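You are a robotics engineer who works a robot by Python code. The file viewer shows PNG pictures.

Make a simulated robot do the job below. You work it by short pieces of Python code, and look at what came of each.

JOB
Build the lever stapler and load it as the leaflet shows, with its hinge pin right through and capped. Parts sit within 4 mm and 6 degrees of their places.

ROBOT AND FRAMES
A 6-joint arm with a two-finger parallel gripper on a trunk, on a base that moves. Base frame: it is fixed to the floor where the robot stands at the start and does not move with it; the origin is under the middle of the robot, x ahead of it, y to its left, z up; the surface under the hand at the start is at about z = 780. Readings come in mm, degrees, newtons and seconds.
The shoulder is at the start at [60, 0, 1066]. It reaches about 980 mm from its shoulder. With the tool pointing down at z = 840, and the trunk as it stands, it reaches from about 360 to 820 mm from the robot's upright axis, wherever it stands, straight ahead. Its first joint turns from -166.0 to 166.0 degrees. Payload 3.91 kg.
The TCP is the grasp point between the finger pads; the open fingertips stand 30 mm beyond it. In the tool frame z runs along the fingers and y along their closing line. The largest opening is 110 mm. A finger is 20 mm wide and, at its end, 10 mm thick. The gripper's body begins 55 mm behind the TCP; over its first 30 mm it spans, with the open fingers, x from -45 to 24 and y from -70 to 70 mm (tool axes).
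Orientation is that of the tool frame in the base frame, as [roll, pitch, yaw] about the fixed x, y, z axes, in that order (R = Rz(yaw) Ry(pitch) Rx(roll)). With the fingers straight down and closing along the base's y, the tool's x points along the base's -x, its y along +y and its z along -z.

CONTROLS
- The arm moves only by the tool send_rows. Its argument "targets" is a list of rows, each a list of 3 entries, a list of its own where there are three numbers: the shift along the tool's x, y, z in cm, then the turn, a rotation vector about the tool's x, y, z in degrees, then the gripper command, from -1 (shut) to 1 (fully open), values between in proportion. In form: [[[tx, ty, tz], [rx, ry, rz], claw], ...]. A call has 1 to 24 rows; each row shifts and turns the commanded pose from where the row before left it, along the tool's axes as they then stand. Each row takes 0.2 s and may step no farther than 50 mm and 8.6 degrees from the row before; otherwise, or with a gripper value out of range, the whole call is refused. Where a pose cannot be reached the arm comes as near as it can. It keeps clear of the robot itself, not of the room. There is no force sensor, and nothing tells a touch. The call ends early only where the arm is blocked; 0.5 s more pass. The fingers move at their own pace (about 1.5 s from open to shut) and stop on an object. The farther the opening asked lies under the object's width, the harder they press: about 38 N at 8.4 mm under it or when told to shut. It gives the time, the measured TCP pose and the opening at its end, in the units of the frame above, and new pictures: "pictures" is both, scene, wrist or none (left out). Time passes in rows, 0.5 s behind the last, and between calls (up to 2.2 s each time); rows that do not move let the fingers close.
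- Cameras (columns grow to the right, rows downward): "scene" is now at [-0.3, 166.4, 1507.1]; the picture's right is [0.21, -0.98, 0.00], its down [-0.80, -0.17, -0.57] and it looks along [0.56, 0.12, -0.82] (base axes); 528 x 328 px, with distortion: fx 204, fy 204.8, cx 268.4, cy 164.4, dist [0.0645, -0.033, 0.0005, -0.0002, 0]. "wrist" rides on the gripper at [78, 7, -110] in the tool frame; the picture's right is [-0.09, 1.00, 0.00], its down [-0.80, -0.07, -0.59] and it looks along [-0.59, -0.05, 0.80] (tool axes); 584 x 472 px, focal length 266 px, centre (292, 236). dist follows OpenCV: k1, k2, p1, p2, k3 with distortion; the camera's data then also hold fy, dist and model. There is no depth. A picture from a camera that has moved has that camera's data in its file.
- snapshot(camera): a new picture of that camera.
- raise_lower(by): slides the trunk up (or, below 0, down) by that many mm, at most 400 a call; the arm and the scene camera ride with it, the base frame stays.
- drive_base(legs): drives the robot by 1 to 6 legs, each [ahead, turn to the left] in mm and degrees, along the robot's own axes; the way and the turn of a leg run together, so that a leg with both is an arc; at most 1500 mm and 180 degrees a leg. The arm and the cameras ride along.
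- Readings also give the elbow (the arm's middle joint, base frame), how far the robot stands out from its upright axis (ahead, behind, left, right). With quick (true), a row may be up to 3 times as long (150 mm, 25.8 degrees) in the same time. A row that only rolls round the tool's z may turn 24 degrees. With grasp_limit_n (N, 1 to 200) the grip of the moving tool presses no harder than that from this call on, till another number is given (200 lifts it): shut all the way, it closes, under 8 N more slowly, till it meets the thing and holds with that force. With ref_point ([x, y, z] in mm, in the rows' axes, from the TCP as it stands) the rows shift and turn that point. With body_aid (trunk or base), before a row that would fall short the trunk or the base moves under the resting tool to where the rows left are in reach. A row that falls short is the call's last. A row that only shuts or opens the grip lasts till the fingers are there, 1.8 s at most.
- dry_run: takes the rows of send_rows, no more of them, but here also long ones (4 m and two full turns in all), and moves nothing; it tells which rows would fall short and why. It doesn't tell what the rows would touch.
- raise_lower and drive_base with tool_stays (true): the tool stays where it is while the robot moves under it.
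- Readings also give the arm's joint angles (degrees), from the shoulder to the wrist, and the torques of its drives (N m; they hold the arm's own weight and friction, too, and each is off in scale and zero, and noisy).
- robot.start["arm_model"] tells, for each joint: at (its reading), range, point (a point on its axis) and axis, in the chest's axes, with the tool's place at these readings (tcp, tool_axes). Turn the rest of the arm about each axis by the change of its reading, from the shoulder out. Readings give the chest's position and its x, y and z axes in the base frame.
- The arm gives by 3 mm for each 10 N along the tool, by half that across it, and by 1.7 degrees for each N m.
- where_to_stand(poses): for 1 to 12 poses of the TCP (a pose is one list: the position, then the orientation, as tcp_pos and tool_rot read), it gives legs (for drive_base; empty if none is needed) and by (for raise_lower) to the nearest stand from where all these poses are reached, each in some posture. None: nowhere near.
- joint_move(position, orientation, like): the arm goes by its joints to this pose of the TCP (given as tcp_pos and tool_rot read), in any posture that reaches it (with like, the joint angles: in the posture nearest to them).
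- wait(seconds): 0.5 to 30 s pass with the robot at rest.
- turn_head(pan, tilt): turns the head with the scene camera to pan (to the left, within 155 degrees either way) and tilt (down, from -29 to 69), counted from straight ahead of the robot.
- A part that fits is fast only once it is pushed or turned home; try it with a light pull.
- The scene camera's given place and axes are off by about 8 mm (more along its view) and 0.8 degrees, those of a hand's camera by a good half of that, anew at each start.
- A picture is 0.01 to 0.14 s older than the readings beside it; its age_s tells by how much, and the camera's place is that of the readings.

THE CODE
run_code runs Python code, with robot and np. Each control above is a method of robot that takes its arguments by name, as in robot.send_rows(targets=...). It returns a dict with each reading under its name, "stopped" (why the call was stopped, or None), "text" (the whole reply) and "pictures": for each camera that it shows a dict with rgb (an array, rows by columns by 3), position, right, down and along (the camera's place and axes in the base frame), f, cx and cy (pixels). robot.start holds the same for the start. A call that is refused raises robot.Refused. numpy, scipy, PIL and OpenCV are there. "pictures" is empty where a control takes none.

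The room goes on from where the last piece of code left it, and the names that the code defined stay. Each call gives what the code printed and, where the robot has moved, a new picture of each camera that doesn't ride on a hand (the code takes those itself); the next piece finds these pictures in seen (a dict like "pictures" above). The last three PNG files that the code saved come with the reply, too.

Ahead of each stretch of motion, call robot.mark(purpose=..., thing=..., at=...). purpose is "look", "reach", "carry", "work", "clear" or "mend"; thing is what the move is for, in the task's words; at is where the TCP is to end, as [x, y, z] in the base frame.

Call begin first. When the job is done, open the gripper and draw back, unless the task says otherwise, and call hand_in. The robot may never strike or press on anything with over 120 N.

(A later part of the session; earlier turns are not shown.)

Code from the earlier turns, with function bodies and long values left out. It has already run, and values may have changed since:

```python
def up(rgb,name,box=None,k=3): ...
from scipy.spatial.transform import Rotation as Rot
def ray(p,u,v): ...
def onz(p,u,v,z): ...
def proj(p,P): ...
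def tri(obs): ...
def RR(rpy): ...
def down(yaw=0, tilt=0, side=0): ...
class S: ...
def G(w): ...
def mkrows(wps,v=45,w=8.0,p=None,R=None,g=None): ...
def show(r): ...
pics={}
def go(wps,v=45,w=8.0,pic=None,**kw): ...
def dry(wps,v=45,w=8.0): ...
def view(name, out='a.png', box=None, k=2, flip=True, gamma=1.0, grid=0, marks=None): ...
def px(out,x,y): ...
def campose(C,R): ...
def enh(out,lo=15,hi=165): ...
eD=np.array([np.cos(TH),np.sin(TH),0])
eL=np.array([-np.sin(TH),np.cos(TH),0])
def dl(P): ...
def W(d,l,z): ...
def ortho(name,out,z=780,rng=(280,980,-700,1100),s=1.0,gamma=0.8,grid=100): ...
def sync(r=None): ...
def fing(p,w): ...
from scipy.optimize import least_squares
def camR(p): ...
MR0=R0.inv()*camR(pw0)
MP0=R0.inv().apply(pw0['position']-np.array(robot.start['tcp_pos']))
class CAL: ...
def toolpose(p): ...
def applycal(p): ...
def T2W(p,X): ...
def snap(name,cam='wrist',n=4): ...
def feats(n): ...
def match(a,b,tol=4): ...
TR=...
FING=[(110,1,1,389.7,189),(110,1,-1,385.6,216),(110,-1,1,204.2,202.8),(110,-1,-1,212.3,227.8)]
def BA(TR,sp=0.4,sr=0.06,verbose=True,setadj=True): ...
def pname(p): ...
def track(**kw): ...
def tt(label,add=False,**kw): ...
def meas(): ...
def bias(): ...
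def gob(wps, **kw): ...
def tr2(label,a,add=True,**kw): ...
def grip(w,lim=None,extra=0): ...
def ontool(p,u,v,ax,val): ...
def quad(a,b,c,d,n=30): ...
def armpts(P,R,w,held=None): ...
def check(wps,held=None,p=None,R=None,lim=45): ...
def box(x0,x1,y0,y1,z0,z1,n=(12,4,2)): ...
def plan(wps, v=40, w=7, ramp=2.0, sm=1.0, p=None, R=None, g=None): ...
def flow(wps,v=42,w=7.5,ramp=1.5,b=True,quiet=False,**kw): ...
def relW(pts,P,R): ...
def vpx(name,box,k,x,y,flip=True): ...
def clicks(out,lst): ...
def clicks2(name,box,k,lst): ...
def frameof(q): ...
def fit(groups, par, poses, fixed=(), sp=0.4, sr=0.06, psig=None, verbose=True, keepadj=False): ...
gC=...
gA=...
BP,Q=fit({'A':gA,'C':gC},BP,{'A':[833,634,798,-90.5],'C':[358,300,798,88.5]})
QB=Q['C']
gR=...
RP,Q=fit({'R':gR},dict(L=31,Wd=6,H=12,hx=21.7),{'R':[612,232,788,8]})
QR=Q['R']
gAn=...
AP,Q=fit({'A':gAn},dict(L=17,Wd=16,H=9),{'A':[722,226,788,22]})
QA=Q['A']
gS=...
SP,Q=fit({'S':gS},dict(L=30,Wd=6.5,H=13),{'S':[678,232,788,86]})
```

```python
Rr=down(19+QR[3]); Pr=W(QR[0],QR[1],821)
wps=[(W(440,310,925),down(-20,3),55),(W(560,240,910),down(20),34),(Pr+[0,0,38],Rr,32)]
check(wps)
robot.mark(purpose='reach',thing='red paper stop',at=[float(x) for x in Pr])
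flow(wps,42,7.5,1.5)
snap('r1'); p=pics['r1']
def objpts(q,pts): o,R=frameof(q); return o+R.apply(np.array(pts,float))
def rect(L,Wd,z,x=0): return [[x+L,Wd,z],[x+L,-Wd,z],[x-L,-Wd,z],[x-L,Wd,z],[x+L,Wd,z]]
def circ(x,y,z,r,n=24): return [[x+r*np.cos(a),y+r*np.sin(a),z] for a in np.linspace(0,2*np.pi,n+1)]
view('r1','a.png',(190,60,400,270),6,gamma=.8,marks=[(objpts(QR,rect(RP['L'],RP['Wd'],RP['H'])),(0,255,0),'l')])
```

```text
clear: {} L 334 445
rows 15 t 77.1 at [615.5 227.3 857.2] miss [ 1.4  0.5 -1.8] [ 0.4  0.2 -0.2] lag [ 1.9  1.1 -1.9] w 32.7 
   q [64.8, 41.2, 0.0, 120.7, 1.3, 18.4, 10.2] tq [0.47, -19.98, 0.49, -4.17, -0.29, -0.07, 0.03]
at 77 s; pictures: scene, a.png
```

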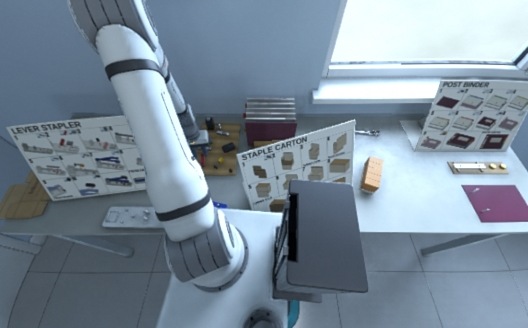

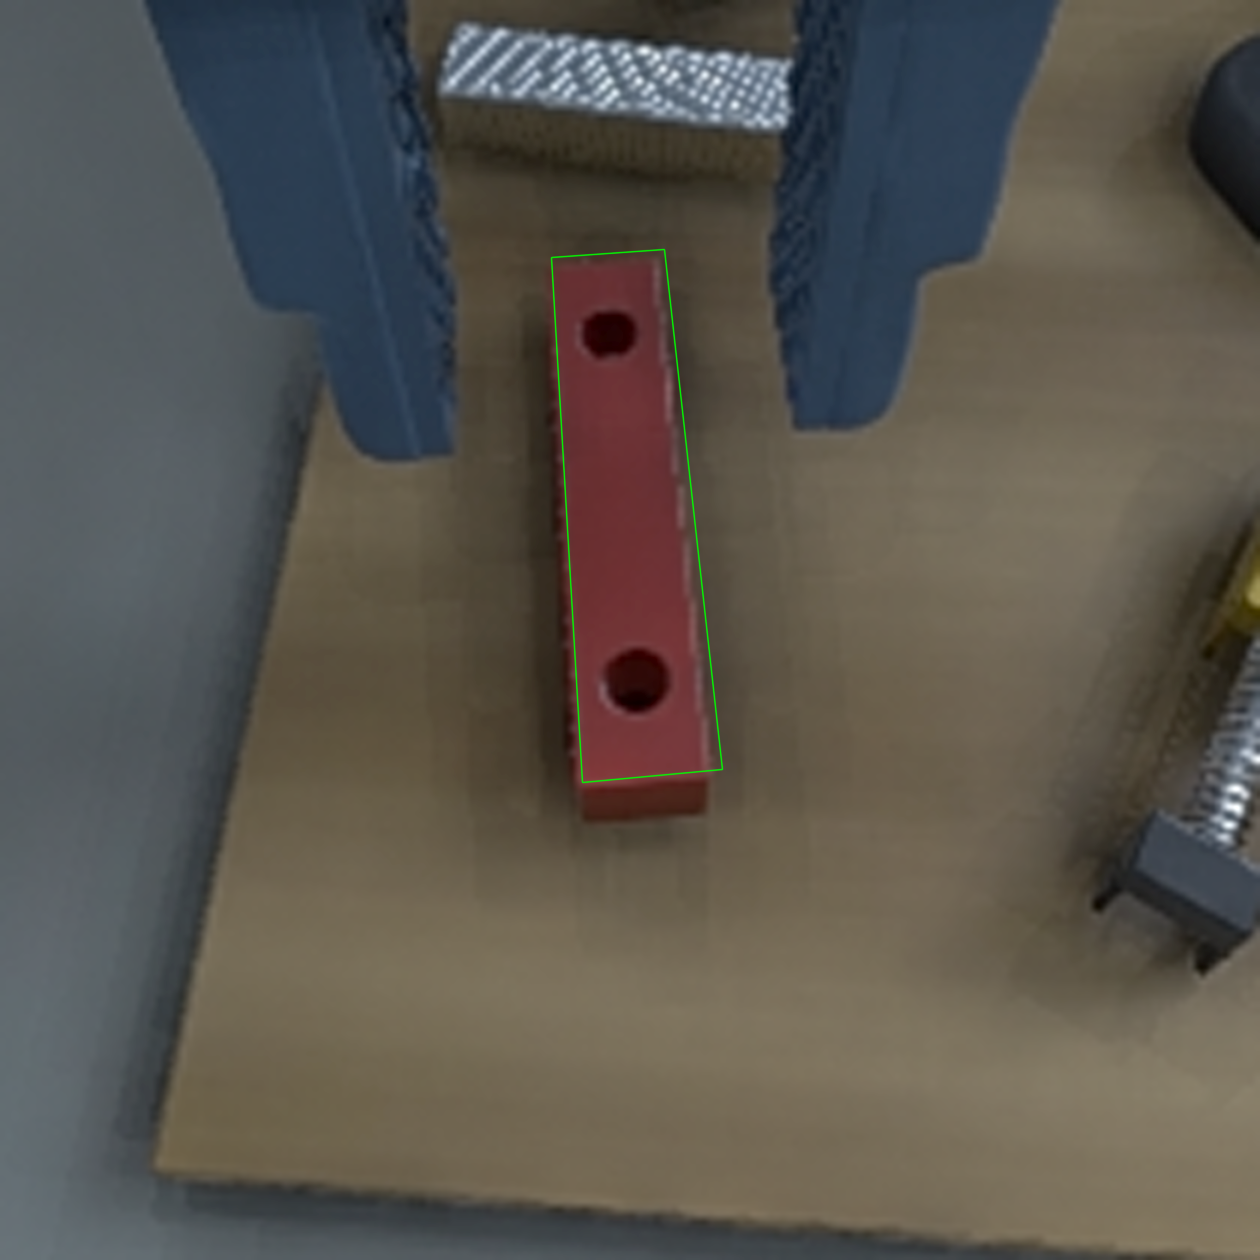

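```python
gR+=clicks('a.png',[('hx,0,H',608,333),('-hx,0,H',636,680),('L,Wd,H',552,265),('L,-Wd,H',661,258),('-L,Wd,H',580,785),('-L,-Wd,H',712,772),('-L,Wd,0',584,821),('-L,-Wd,0',706,812)])
RP,Q=fit({'R':gR},RP,{'R':QR}); QR=Q['R']
Rr=down(19+QR[3]); Pr=W(QR[0],QR[1]+.3,821.5)
flow([(Pr,Rr,26)],22,7,1.5)
grip(0,lim=25)
snap('r2')
view('r2','a.png',(210,90,380,270),7,gamma=.8)
```

```text
{'L': 32.52, 'Wd': 6.86, 'H': 13.08, 'hx': 21.97}
R [613.8, 227.1, 787.81, 8.25]
   c3 [0.88, 0.98, -0.47] [0.06, 0.03, 0.14]
   o1 [-0.75, -0.02, -0.23] [-0.03, 0.07, 0.01]
   o3 [-0.33, -0.75, 0.35] [-0.15, -0.01, -0.06]
   r1 [0.2, -0.2, 0.35] [-0.0, -0.01, 0.01]
rms 0.34 big []
rows 4 t 78.8 at [612.  227.  821.9] miss [-1.8 -0.4  0.4] [-0.5 -0.2  0.2] lag [ 0.1  0.6 -1.5] w 26.4 
   q [64.3, 45.8, 0.0, 120.2, -2.2, 14.0, 14.1] tq [0.72, -19.75, 0.44, -3.83, -0.28, 0.02, 0.06]
t 79.8 tcp [505.1 412.3 822.6] rot [-179.5, 0.1, -152.5] w 12.9 stopped None
   err [ 0.2 -0.9 -0.8] [-0.2 -0.   0. ] q [64.2, 45.8, 0.0, 120.3, -2.2, 14.0, 14.1] tq [1.0, -20.56, 0.53, -3.58, -0.29, -0.13, 0.04]
at 80 s; pictures: scene, a.png
```

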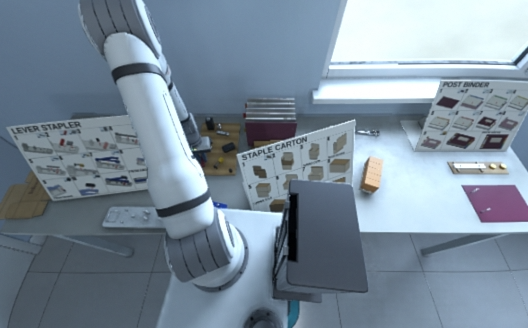

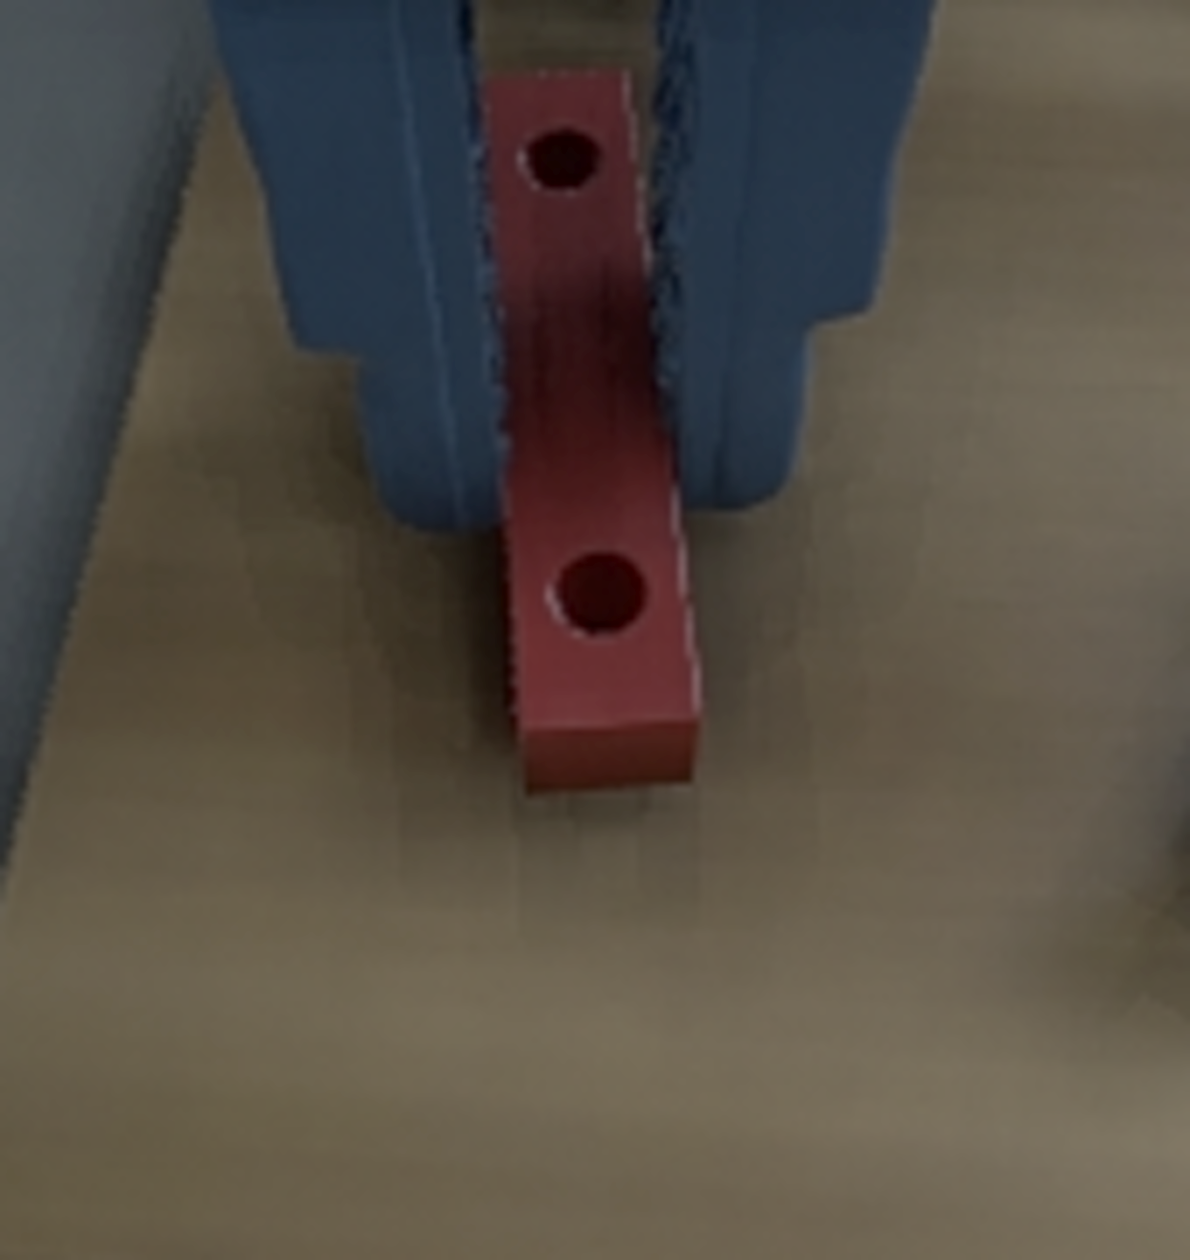

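```python
g2=clicks('a.png',[('hx,0,H',563,159),('-hx,0,H',601,592),('L,Wd,H',487,76),('L,-Wd,H',631,69),('-L,Wd,H',520,729),('-L,-Wd,H',700,716),('-L,Wd,0',526,797),('-L,-Wd,0',692,783)])
RP2,Q=fit({'R':gR+g2},RP,{'R':QR})
RP=RP2
def posefit(g,par,q,psig=None,verbose=True):
    # pose of an object in one or more pictures, cameras taken as read
    P,Q=fit({'o':g},par,{'o':q},fixed=list(par),sp=1e-3,sr=1e-4,psig={'o':psig} if psig else None,verbose=False)
    o,R=frameof(Q['o']); e=[]
    for n,u,v,ex in g:
        p=dict(pics[n]); p.pop('adj',None); applycal(p); e.append(proj(p,o+R.apply(eval('('+ex+')',{},dict(par))))[0]-[u,v])
    if verbose: print('pose',np.round(Q['o'],2).tolist(),'rms',np.sqrt(np.mean(np.square(e))).round(2),[(x[3],np.round(y,1).tolist()) for x,y in zip(g,e) if np.abs(y).max()>.9])
    return Q['o']
def inhand(q,name):
    t,Rt=toolpose(pics[name]); o,R=frameof(q); return Rt.inv().apply(o-t),Rt.inv()*R
def tcpfor(H,o,R): Rt=R*H[1].inv(); return o-Rt.apply(H[0]),Rt
def onbase(x,y,z,yaw=0,q=None):
    o,R=frameof(QB if q is None else q); return o+R.apply([x,y,z]),R*Rot.from_euler('z',yaw,degrees=True)
q=posefit(g2,RP,Q['R'],[50,50,.5,50]); HR=inhand(q,'r2'); print(HR[0],HR[1].as_euler('xyz',degrees=True))
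P,Rt=tcpfor(HR,*onbase(BP['gx'],0,14,-90))
wps=[(S.p+[0,0,30],None),(W(560,255,895),None),(W(430,340,905),down(22)),(P+[0,0,40]-eL*12,Rt),(P,Rt,None,20)]
check(wps)
robot.mark(purpose='carry',thing='red paper stop',at=[float(x) for x in P-[0,0,14]])
flow(wps,42,7.5,1.5,b=False)
def basemarks(q=None,col=(0,255,0)):
    q=QB if q is None else q; B=BP; L=[]
    L.append([[B['xf'],-B['to'],B['th']],[B['xb'],-B['to'],B['th']],[B['xb'],B['to'],B['th']],[B['xf'],B['to'],B['th']],[B['xf'],B['ti'],B['th']],[B['xi'],B['ti'],B['th']],[B['xi'],-B['ti'],B['th']],[B['xf'],-B['ti'],B['th']],[B['xf'],-B['to'],B['th']]])
    L.append(rect((B['fx1']-B['fx0'])/2,B['fy'],B['fz'],(B['fx1']+B['fx0'])/2))
    L.append(circ(B['sx'],0,B['sz'],3.6))
    for s in (1,-1):
        L.append(circ(B['gx'],s*B['gy'],B['gz'],1.8)); L.append([[B['px0'],s*B['po'],0],[B['px0'],s*B['po'],B['ph']],[B['px1'],s*B['po'],B['ph']],[B['px1'],s*B['po'],0]])
        L.append([[3.5*np.cos(a),s*B['to'],B['hz']+3.5*np.sin(a)] for a in np.linspace(0,2*np.pi,21)])
    return [(objpts(q,l),col,'l') for l in L]
snap('r3'); view('r3','a.png',(100,70,440,260),5,gamma=.8); view('r3','b.png',(100,70,440,260),5,gamma=.8,marks=basemarks())
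```

```text
{'L': 32.5, 'Wd': 6.79, 'H': 13.25, 'hx': 21.89}
R [613.64, 227.01, 787.18, 8.26]
   c3 [0.72, 0.97, -0.7] [0.06, 0.06, 0.13]
   o1 [-0.85, -0.1, -0.27] [-0.04, 0.08, 0.01]
   o3 [-0.43, -0.73, 0.3] [-0.14, 0.01, -0.07]
   r1 [-0.01, -0.31, 0.14] [-0.01, -0.01, 0.01]
   r2 [0.56, 0.17, 0.54] [0.01, -0.01, -0.0]
rms 0.33 big []
pose [612.99, 226.83, 786.72, 8.27] rms 0.22 []
[-1.4 -0.1 35.4] [-179.5   -0.1 -179.8]
clear: {('body', 'leaf1'): (44, np.float64(2.3))} L 351 449
rows 13 t 82.8 at [363.3 469.4 847.2] miss [1.4 0.6 0.6] [ 0.1 -0.   0. ] lag [1.4 0.6 0.6] w 12.9 
   q [16.9, 41.8, 0.0, 123.0, -0.7, 15.6, 69.7] tq [1.27, -19.16, 0.5, -4.05, -0.15, -0.09, -0.02]
at 83 s; pictures: scene, a.png, b.png
```

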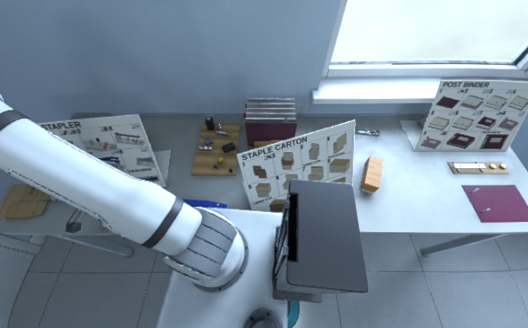

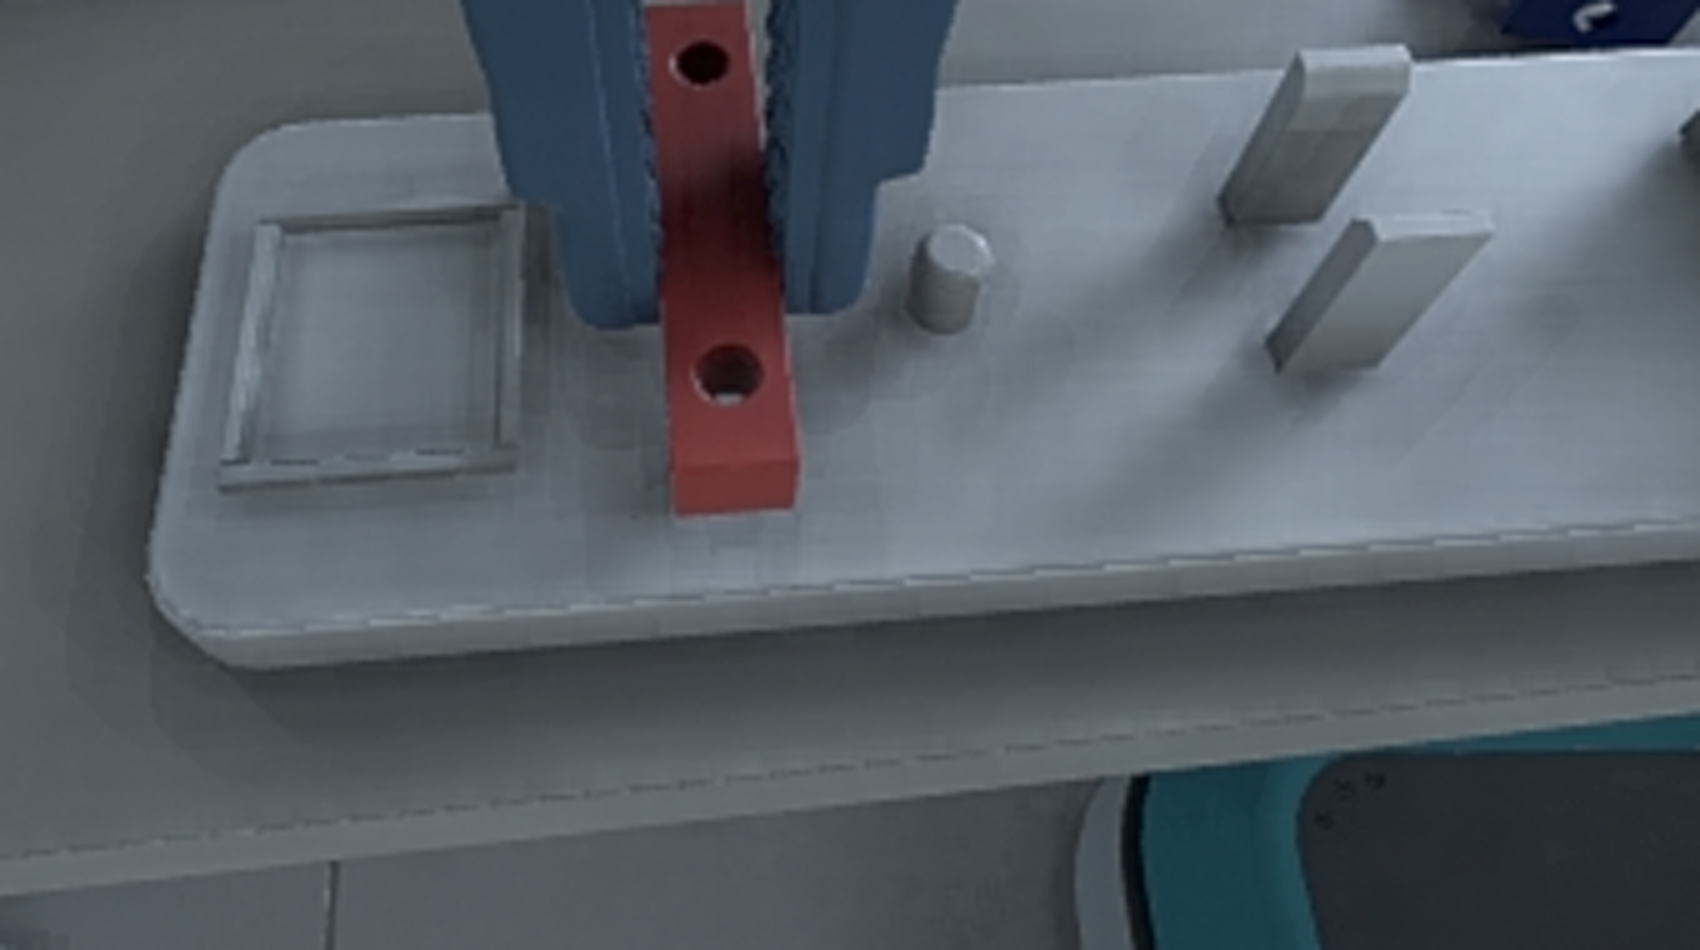

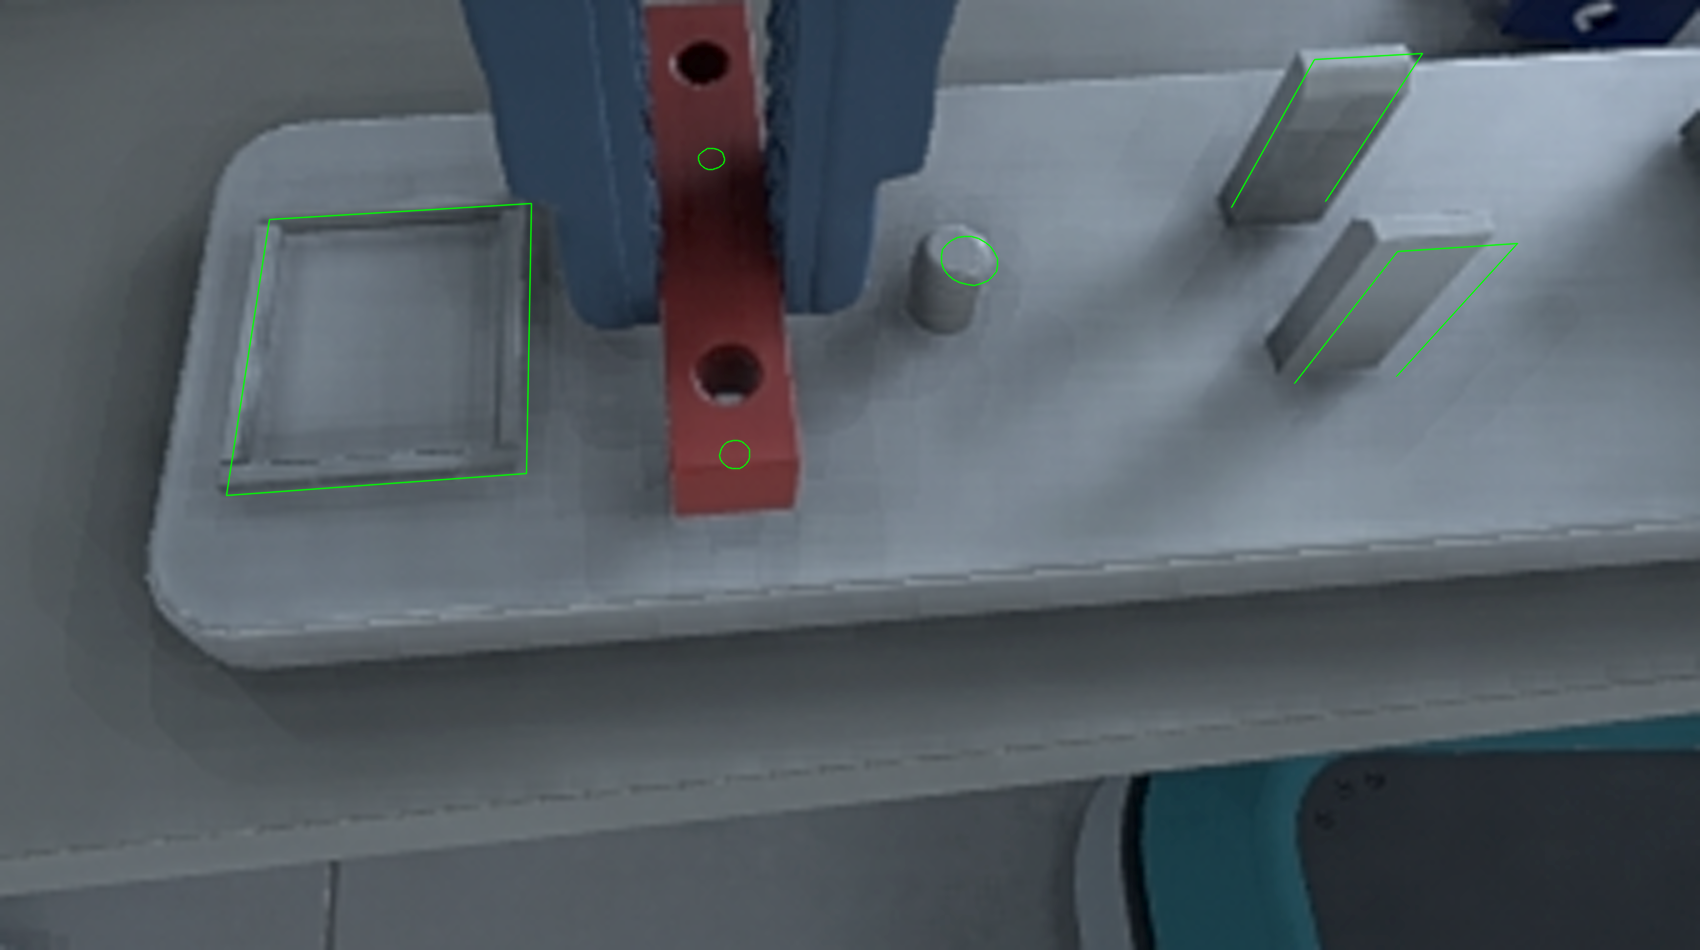

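```python
view('r3','a.png',(320,150,410,230),14,gamma=.8); enh('a.png',40,170)
view('r3','b.png',(130,170,270,260),11,gamma=.8); enh('b.png',40,170)
```

```text
at 83 s; pictures: a.png, b.png
```

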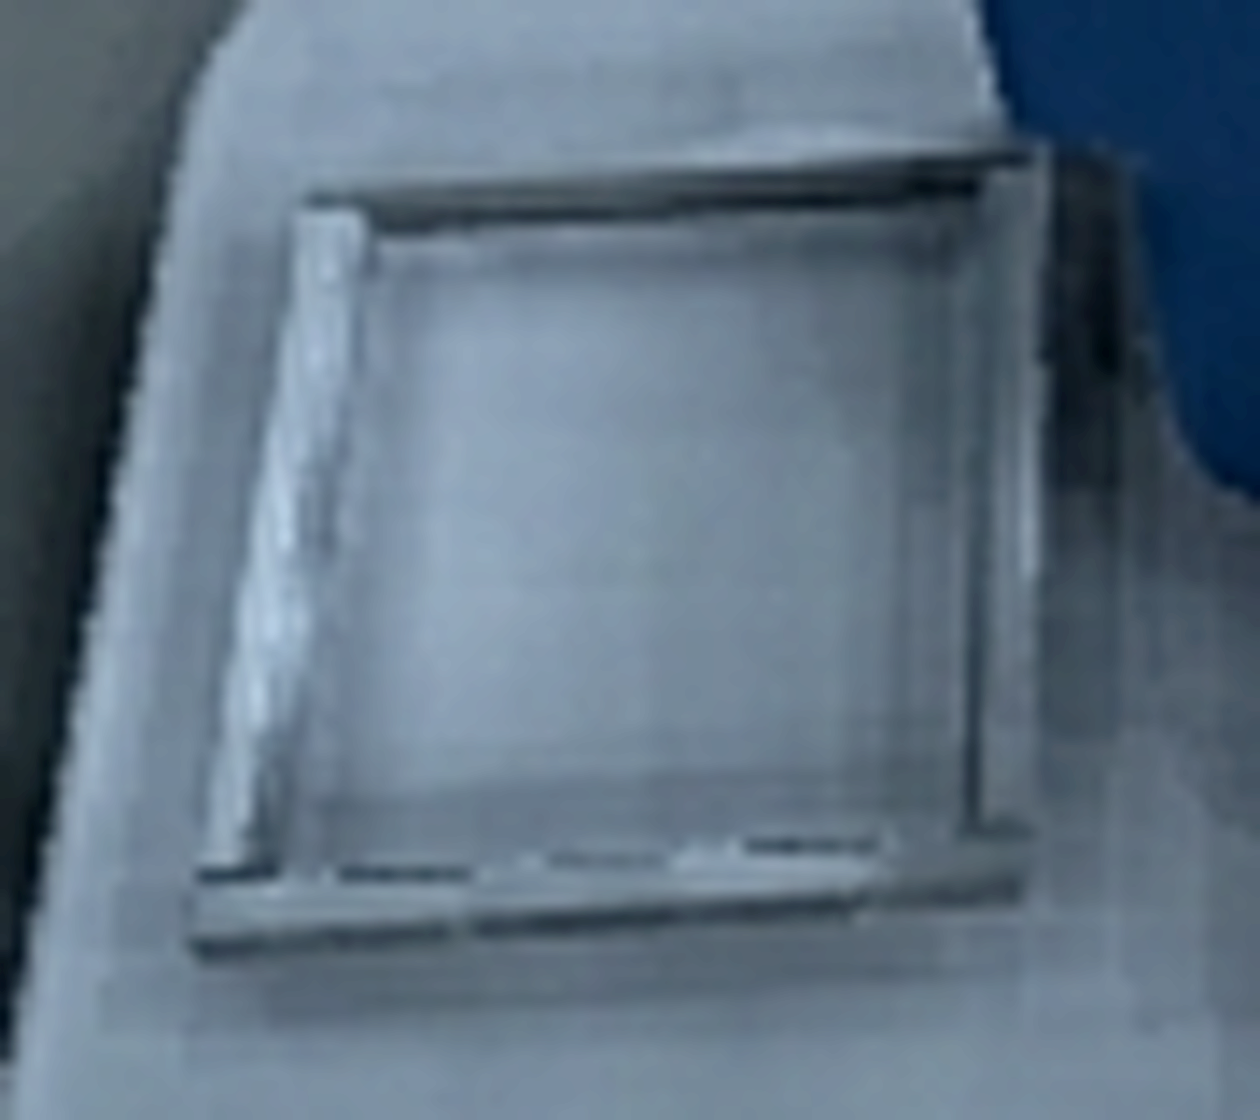

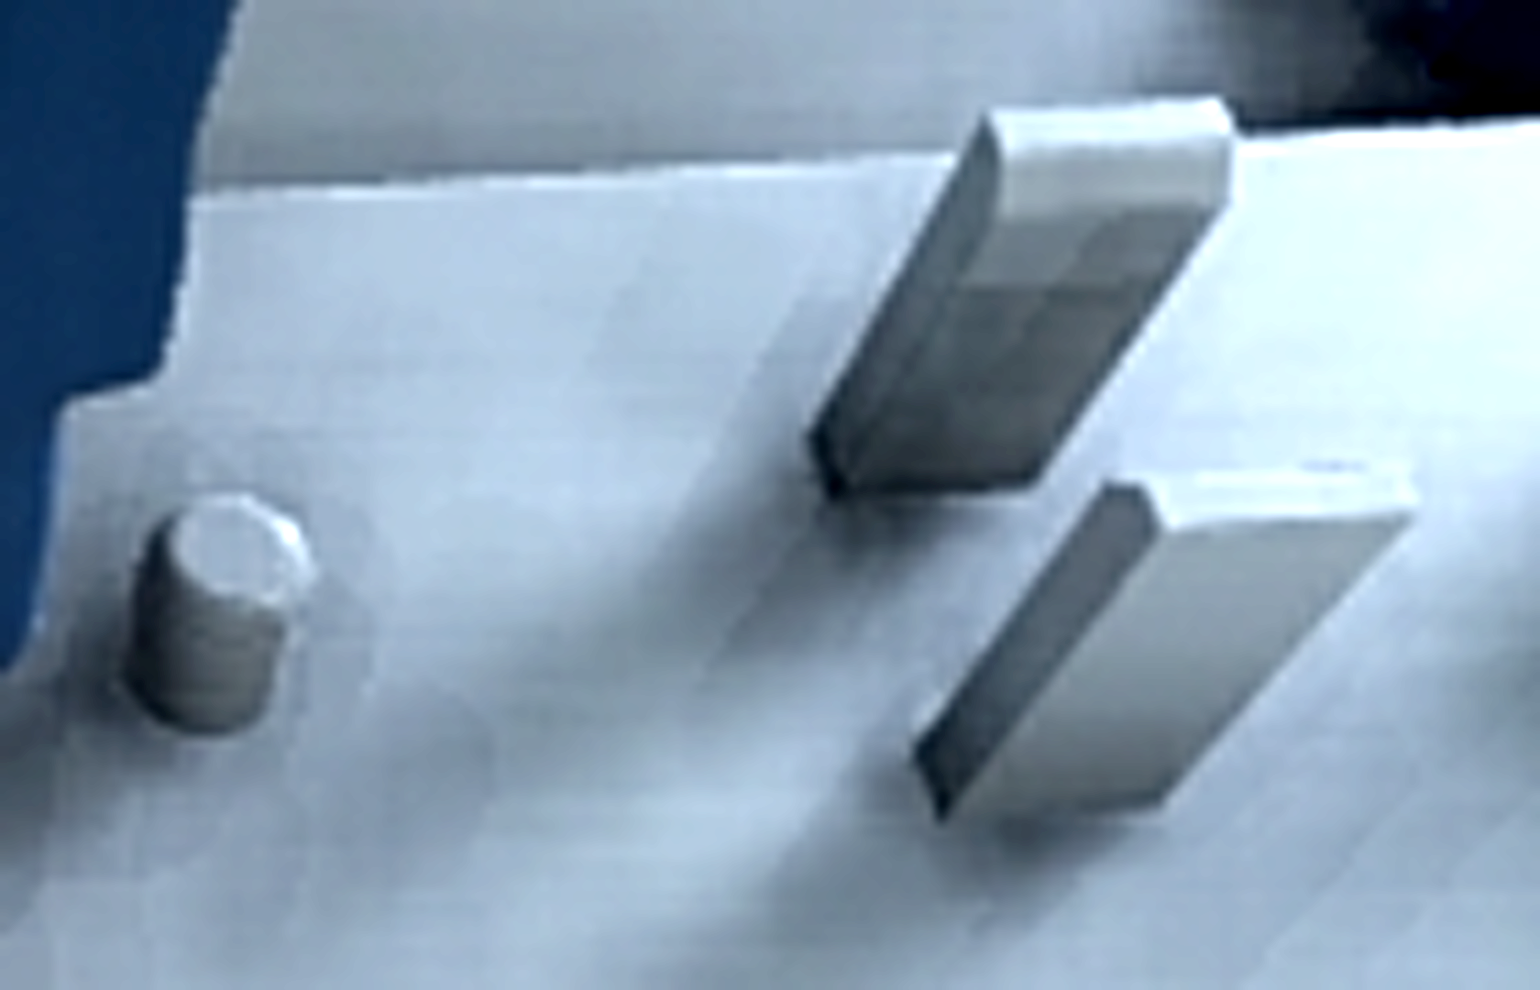

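```python
g3=clicks('a.png',[('fx1,-fy,fz',303,178),('fx0,-fy,fz',1050,140),('fx1,fy,fz',190,938),('fx0,fy,fz',1030,880)])+clicks('b.png',[('sx,0,sz',238,548),('px1,-po,ph',988,111),('px0,-po,ph',1220,97),('px1,po,ph',1166,531),('px0,po,ph',1420,511),('px1,po,0',942,824),('px0,po,0',1163,804),('px1,pi,0',913,757),('px1,-pi,0',832,503),('px1,-po,0',806,440),('px0,-pi,0',1038,485)])
def calib(objs,TRs,sp=.5,sr=.08,freef=True,apply=True):
    # objs: list of (par dict, {posekey:(obs,pose)})
    names=sorted({o[0] for par,gs in objs for g,q in gs.values() for o in g}|{o[0] for t in TRs for o in t}); ni={n:i for i,n in enumerate(names)}
    tp=np.array([toolpose(pics[n])[0] for n in names]); tr=Rot.concatenate([toolpose(pics[n])[1] for n in names]); N=len(names)
    x0=[CAL.dr,CAL.dp,[CAL.f,CAL.cx,CAL.cy,0,9.3,30],np.zeros(6*N)]; idx=[]; i=12+6*N
    for par,gs in objs:
        ks=list(par); x0.append([par[k] for k in ks]); ip=i; i+=len(ks); gg=[]
        for key,(g,q) in gs.items():
            x0.append(q); code=compile('['+','.join('('+o[3]+')' for o in g)+']','','eval')
            gg.append((key,i,len(q),code,np.array([ni[o[0]] for o in g]),np.array([o[1:3] for o in g]))); i+=len(q)
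        idx.append((ks,ip,gg))
    x0=np.concatenate([np.array(a,float) for a in x0]); F=np.array(FING)
    pr=[(t[0],t[1]) for t in TRs]; ia=np.array([ni[a[0]] for a,b in pr]); ib=np.array([ni[b[0]] for a,b in pr]); ua=np.array([a[1:3] for a,b in pr]); ub=np.array([b[1:3] for a,b in pr])
    def res(x,parts=False):
        dr,dp=x[:3],x[3:6]; f,cx,cy,k1,a,zt=x[6:12]; ad=x[12:12+6*N].reshape(N,6)
        Rm=MR0*Rot.from_rotvec(np.radians(dr)); Rt=Rot.from_rotvec(np.radians(ad[:,3:]))*tr; C=tp+ad[:,:3]+Rt.apply(MP0+dp); M=(Rt*Rm).as_matrix()
        def pj(c): n=c[:,:2]/c[:,2:]; return n*f+[cx,cy]
        E=[]
        for ks,ip,gg in idx:
            P=dict(zip(ks,x[ip:ip+len(ks)]))
            for key,i,n,code,ii,uv in gg:
                o,R=frameof(x[i:i+n]); X=o+R.apply(np.array(eval(code,{},P),float)); E.append(pj(np.einsum('ni,nij->nj',X-C[ii],M[ii]))-uv)
        E=np.concatenate(E)/.4; E=E/np.sqrt(np.sqrt(1+(E**2).sum(1,keepdims=True)/3))
        da=np.einsum('nij,nj->ni',M[ia],np.c_[(ua-[cx,cy])/f,np.ones(len(ua))]); db=np.einsum('nij,nj->ni',M[ib],np.c_[(ub-[cx,cy])/f,np.ones(len(ub))])
        bb=C[ib]-C[ia]; na=np.cross(bb,da); nb=np.cross(bb,db); ep=(na*db).sum(1)*f/np.sqrt((na**2).sum(1)+(nb**2).sum(1))/.4; ep=ep/np.sqrt(np.sqrt(1+ep**2/2))
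        ef=(pj(Rm.inv().apply(np.stack([F[:,2]*a,F[:,1]*F[:,0]/2,np.full(len(F),zt)],1)-MP0-dp))-F[:,3:5])/.4
        if parts: return E,ep,ef
        s=3 if freef else .01
        return np.r_[E.ravel(),ep,ef.ravel(),dr/.6,dp/5,(f-265.5)/s,(cx-291.5)/.5,(cy-235.5)/.5,k1,(a-9.3),(zt-30)/.7,(ad/[sp,sp,sp,sr,sr,sr]).ravel(),(x[12+6*N:]-x0[12+6*N:])/10]
    s=least_squares(res,x0,max_nfev=25); x=s.x; sd=np.sqrt(np.diag(np.linalg.inv(s.jac.T@s.jac)))
    print('cost',round(s.cost,1),'x',np.round(x[:12],2).tolist(),'\nsd',np.round(sd[:12],2).tolist(),[np.sqrt((e**2).mean()).round(2) for e in res(x,True)])
    for n in names:
        a=x[12+6*ni[n]:18+6*ni[n]]; print('  ',n,np.round(dl(a[:3]),1).tolist(),np.round(dl(a[3:]),2).tolist(),end=';')
    print(); out=[]
    for ks,ip,gg in idx:
        P={k:round(float(v),2) for k,v in zip(ks,x[ip:ip+len(ks)])}; Q={key:x[i:i+n] for key,i,n,*_ in gg}; print(P,{k:np.round(v,2).tolist() for k,v in Q.items()}); out.append((P,Q))
    if apply:
        CAL.dr,CAL.dp=x[:3],x[3:6]; CAL.f,CAL.cx,CAL.cy=x[6:9]
        for n in names: pics[n]['adj']=x[12+6*ni[n]:18+6*ni[n]]
        for p in pics.values():
            if 'raw' in p: applycal(p)
    return out
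TR2=[t for t in TR if len(t)==2]
objs=[(BP,{'A':(gA,[833.2,634,797.8,-90.6]),'C':(gC+g3,QB)}),(RP,{'R':(gR+g2,QR)}),(AP,{'A':(gAn,QA)})]
o_=calib(objs,TR2,freef=False,apply=False)
o_=calib(objs,TR2,apply=False)
```

```text
cost 316.9 x [0.2, 0.04, -0.29, 5.39, -2.64, -1.59, 265.5, 291.31, 235.42, 0.0, 9.29, 29.34] 
sd [0.1, 0.08, 0.06, 0.29, 0.27, 0.6, 0.01, 0.37, 0.42, 1.0, 0.14, 0.59] [np.float64(0.64), np.float64(0.86), np.float64(0.85)]
   L1 [-0.7, -0.3, -0.6] [-0.03, 0.02, 0.06];   L2 [-0.1, 0.2, 0.4] [-0.02, -0.04, -0.03];   b1 [-0.1, 0.6, -0.4] [0.03, 0.01, 0.07];   b2 [-0.1, -0.5, 0.3] [-0.02, 0.0, -0.08];   c3 [0.4, 0.6, -0.5] [0.06, 0.03, 0.09];   d0 [0.6, -0.8, 0.0] [-0.0, -0.02, -0.01];   d1 [0.0, 1.1, -0.1] [0.02, 0.0, 0.05];   o1 [-0.3, -0.0, -0.1] [0.0, 0.03, -0.03];   o2 [0.4, 0.4, -0.2] [0.02, -0.02, -0.01];   o3 [0.5, -0.6, 0.7] [-0.04, -0.02, -0.01];   r1 [-0.2, -0.4, 0.1] [-0.01, -0.0, 0.01];   r2 [0.1, 0.0, 0.4] [0.0, -0.02, -0.0];   r3 [-0.6, -0.3, 0.0] [0.02, -0.01, -0.06];
{'xf': 19.55, 'xb': -19.61, 'xi': -15.32, 'to': 21.04, 'ti': 13.31, 'th': 48.79, 'hz': 33.52, 'px0': 79.29, 'px1': 92.88, 'pi': 8.94, 'po': 13.72, 'ph': 33.58, 'sx': 135.34, 'sz': 13.91, 'gx': 166.83, 'gy': 21.61, 'gz': 8.97, 'fx0': 192.26, 'fx1': 228.67, 'fy': 19.75, 'fz': 3.08} {'A': [831.38, 633.47, 799.81, -90.6], 'C': [359.52, 302.61, 798.55, 88.63]}
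{'L': 32.6, 'Wd': 6.84, 'H': 13.42, 'hx': 21.95} {'R': [613.4, 226.92, 786.84, 8.31]}
{'L': 17.12, 'Wd': 15.49, 'H': 8.04} {'A': [723.0, 218.7, 788.08, 25.95]}
cost 316.8 x [0.18, 0.04, -0.29, 5.3, -2.65, -1.37, 265.14, 291.3, 235.4, -0.0, 9.29, 29.34] 
sd [0.11, 0.08, 0.06, 0.33, 0.27, 0.71, 0.62, 0.37, 0.42, 1.0, 0.14, 0.59] [np.float64(0.64), np.float64(0.86), np.float64(0.83)]
   L1 [-0.7, -0.3, -0.6] [-0.04, 0.02, 0.06];   L2 [-0.1, 0.2, 0.4] [-0.01, -0.04, -0.04];   b1 [-0.0, 0.6, -0.4] [0.03, 0.01, 0.07];   b2 [-0.2, -0.5, 0.3] [-0.02, 0.0, -0.08];   c3 [0.3, 0.6, -0.5] [0.06, 0.03, 0.08];   d0 [0.6, -0.8, 0.1] [-0.0, -0.02, -0.01];   d1 [0.0, 1.1, -0.1] [0.02, 0.0, 0.05];   o1 [-0.3, -0.0, -0.1] [-0.0, 0.03, -0.03];   o2 [0.5, 0.4, -0.3] [0.03, -0.02, -0.0];   o3 [0.5, -0.6, 0.7] [-0.04, -0.03, -0.0];   r1 [-0.2, -0.4, 0.1] [-0.01, -0.0, 0.01];   r2 [0.1, 0.0, 0.4] [0.0, -0.02, -0.0];   r3 [-0.6, -0.3, 0.0] [0.02, -0.01, -0.06];
{'xf': 19.57, 'xb': -19.62, 'xi': -15.35, 'to': 21.05, 'ti': 13.32, 'th': 48.82, 'hz': 33.55, 'px0': 79.35, 'px1': 92.95, 'pi': 8.94, 'po': 13.73, 'ph': 33.6, 'sx': 135.44, 'sz': 13.9, 'gx': 166.95, 'gy': 21.61, 'gz': 8.97, 'fx0': 192.36, 'fx1': 228.8, 'fy': 19.75, 'fz': 3.1} {'A': [831.45, 633.53, 799.71, -90.61], 'C': [359.52, 302.46, 798.47, 88.63]}
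{'L': 32.59, 'Wd': 6.84, 'H': 13.41, 'hx': 21.94} {'R': [613.36, 226.92, 786.98, 8.31]}
{'L': 17.12, 'Wd': 15.5, 'H': 8.05} {'A': [722.93, 218.68, 788.32, 25.94]}
at 83 s; pictures: none, as the robot has not moved
```

```python
o_=calib(objs,TR2,freef=False)
BP=o_[0][0]; QB=o_[0][1]['C']; RP=o_[1][0]; AP=o_[2][0]; QA=o_[2][1]['A']; QR=o_[1][1]['R']
q=posefit(g2,RP,QR,[50,50,.5,50]); HR=inhand(q,'r2'); print(HR[0])
def rel(name,H,qb):
    t,Rt=toolpose(pics[name]); o=t+Rt.apply(H[0]); R=Rt*H[1]; ob,Rb_=frameof(qb)
    print('part in base frame',np.round(Rb_.inv().apply(o-ob),2).tolist(),np.round((Rb_.inv()*R).as_euler('xyz',degrees=True),2).tolist())
qb=posefit(g3,BP,QB,[50,50,.6,50]); rel('r3',HR,qb); print(BP['gx'])
view('r3','c.png',(210,90,380,270),7,gamma=.8,marks=[(np.array([o[1:3] for o in g2]),(0,255,0))])
```

```text
cost 316.9 x [0.2, 0.04, -0.29, 5.39, -2.64, -1.59, 265.5, 291.31, 235.42, 0.0, 9.29, 29.34] 
sd [0.1, 0.08, 0.06, 0.29, 0.27, 0.6, 0.01, 0.37, 0.42, 1.0, 0.14, 0.59] [np.float64(0.64), np.float64(0.86), np.float64(0.85)]
   L1 [-0.7, -0.3, -0.6] [-0.03, 0.02, 0.06];   L2 [-0.1, 0.2, 0.4] [-0.02, -0.04, -0.03];   b1 [-0.1, 0.6, -0.4] [0.03, 0.01, 0.07];   b2 [-0.1, -0.5, 0.3] [-0.02, 0.0, -0.08];   c3 [0.4, 0.6, -0.5] [0.06, 0.03, 0.09];   d0 [0.6, -0.8, 0.0] [-0.0, -0.02, -0.01];   d1 [0.0, 1.1, -0.1] [0.02, 0.0, 0.05];   o1 [-0.3, -0.0, -0.1] [0.0, 0.03, -0.03];   o2 [0.4, 0.4, -0.2] [0.02, -0.02, -0.01];   o3 [0.5, -0.6, 0.7] [-0.04, -0.02, -0.01];   r1 [-0.2, -0.4, 0.1] [-0.01, -0.0, 0.01];   r2 [0.1, 0.0, 0.4] [0.0, -0.02, -0.0];   r3 [-0.6, -0.3, 0.0] [0.02, -0.01, -0.06];
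{'xf': 19.55, 'xb': -19.61, 'xi': -15.32, 'to': 21.04, 'ti': 13.31, 'th': 48.79, 'hz': 33.52, 'px0': 79.29, 'px1': 92.88, 'pi': 8.94, 'po': 13.72, 'ph': 33.58, 'sx': 135.34, 'sz': 13.91, 'gx': 166.83, 'gy': 21.61, 'gz': 8.97, 'fx0': 192.26, 'fx1': 228.67, 'fy': 19.75, 'fz': 3.08} {'A': [831.38, 633.47, 799.81, -90.6], 'C': [359.52, 302.61, 798.55, 88.63]}
{'L': 32.6, 'Wd': 6.84, 'H': 13.42, 'hx': 21.95} {'R': [613.4, 226.92, 786.84, 8.31]}
{'L': 17.12, 'Wd': 15.49, 'H': 8.04} {'A': [723.0, 218.7, 788.08, 25.95]}
pose [613.24, 226.89, 786.51, 8.33] rms 0.23 []
[-1.7 -0.1 35.6]
pose [360.49, 302.85, 798.49, 88.77] rms 0.29 []
part in base frame [166.3, -1.03, 13.15] [0.12, -0.03, -90.19]
166.83
at 83 s; pictures: c.png
```

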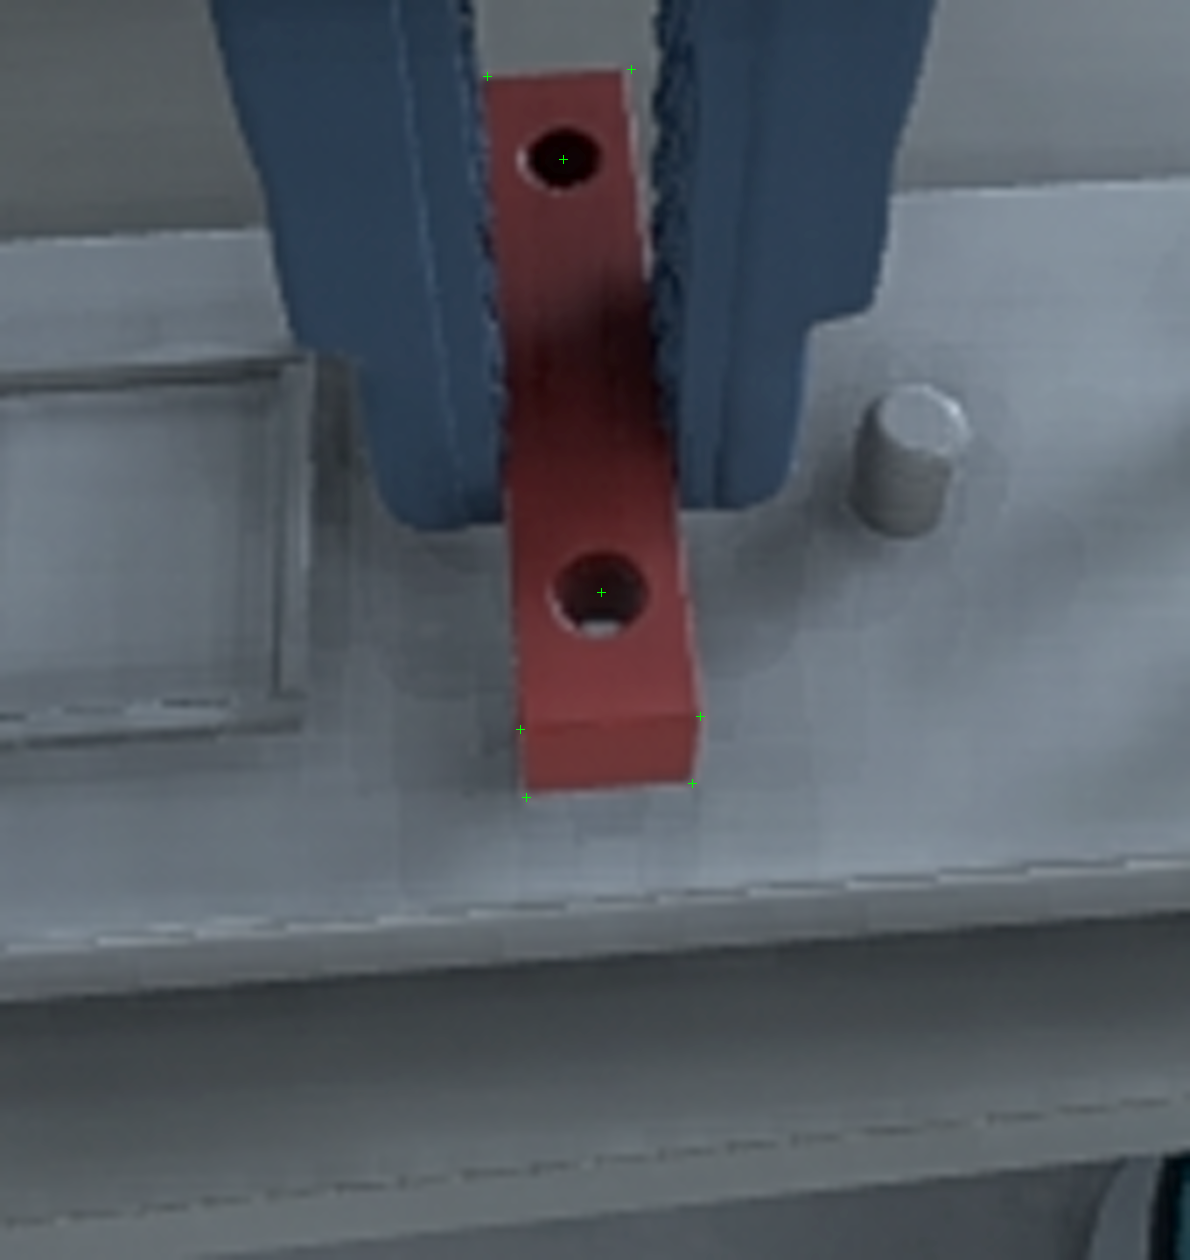

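```python
def bvec(x,y,z): return frameof(QB)[1].apply([x,y,z])
def nudge(lst,v=5,ramp=1,R=None,**kw):
    p0=S.p.copy(); return flow([(p0+bvec(*x[:3]),R)+((None,x[3]) if len(x)>3 else ()) for x in lst],v,7,ramp,b=False,**kw)
nudge([(.5,1,-2.5,3),(.5,1,-14.5)],5)
snap('r4'); rel('r4',HR,QB)
view('r4','a.png',(100,90,440,280),5,gamma=.8,marks=basemarks()+[(np.array([o[1:3] for o in g2]),(255,255,0))])
```

```text
rows 5 t 84.2 at [362.2 469.8 833.6] miss [1.3 0.4 1.5] None lag [1.3 0.4 1.5] w 12.9 
   q [16.8, 43.7, 0.0, 122.6, -0.7, 14.0, 69.7] tq [1.28, -19.13, 0.55, -3.07, -0.18, 0.04, -0.04]
part in base frame [166.9, -0.4, -0.55] [0.08, 0.0, -90.08]
at 84 s; pictures: scene, a.png
```

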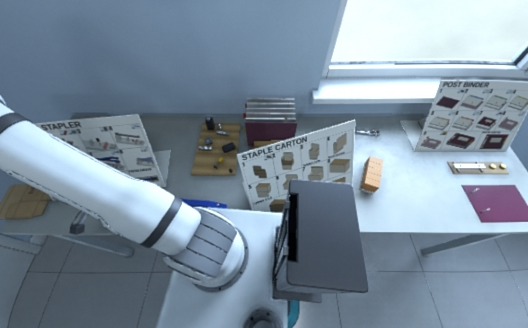

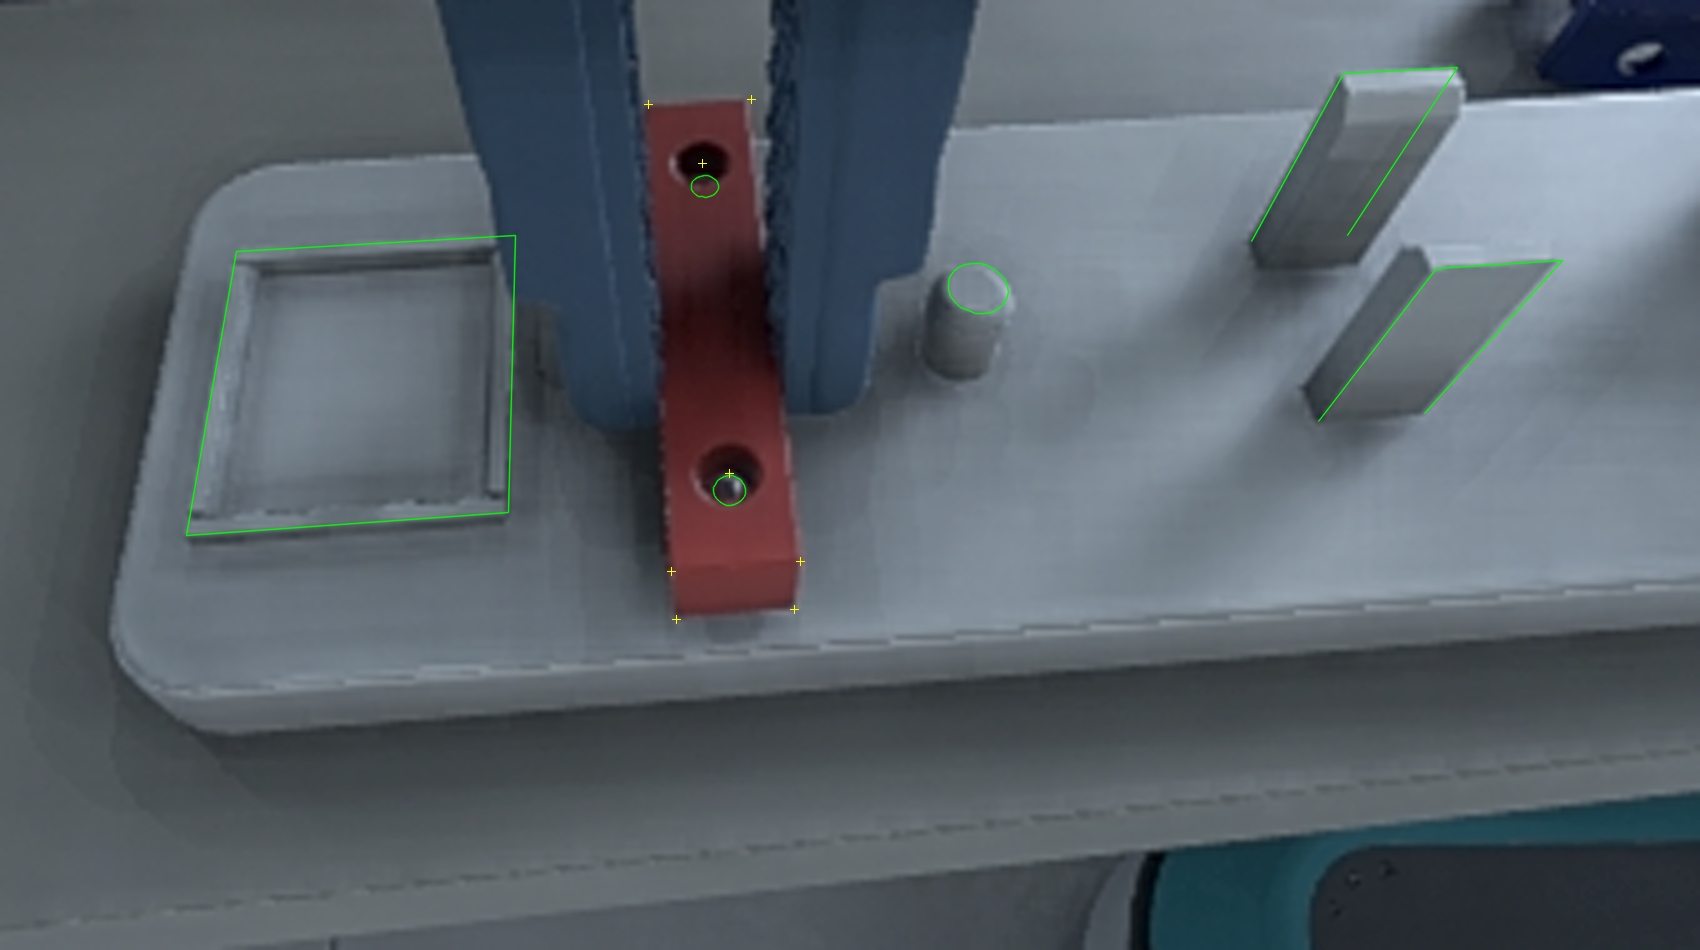

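```python
nudge([(0,0,-3.5)],3.5)
snap('r5'); rel('r5',HR,QB)
robot.mark(purpose='clear',thing='red paper stop',at=[float(x) for x in S.p+[0,0,60]])
flow([(S.p+[0,0,3],None,24)],5,7,0.5,b=False,quiet=True)
flow([(S.p+[0,0,25],None,28),(S.p+[0,0,65]+eD*5-eL*15,None,36)],35,7,1,b=False)
snap('r6')
view('r6','a.png',(100,50,440,240),5,gamma=.8,marks=basemarks()+[(objpts([*dl(onbase(BP['gx'],0,0)[0]),QB[3]-90],rect(RP['L'],RP['Wd'],RP['H'])),(255,255,0),'l')])
```

```text
rows 2 t 84.7 at [362.2 469.8 833.3] miss [1.3 0.4 4.7] None lag [1.3 0.4 4.7] w 12.9 
   q [16.8, 43.9, 0.0, 122.5, -0.9, 14.1, 70.0] tq [0.91, -15.31, 0.43, -3.14, -0.12, -0.25, -0.04]
part in base frame [166.88, -0.5, -0.81] [0.06, -0.03, -90.11]
rows 3 t 86.8 at [365.6 455.3 895.6] miss [-0.3  0.9 -1. ] None lag [-0.3  0.9 -1. ] w 36.3 
   q [18.1, 34.1, 0.0, 126.2, -0.6, 20.1, 68.3] tq [0.68, -17.68, 0.52, -4.63, -0.29, 0.06, 0.05]
at 87 s; pictures: scene, a.png
```

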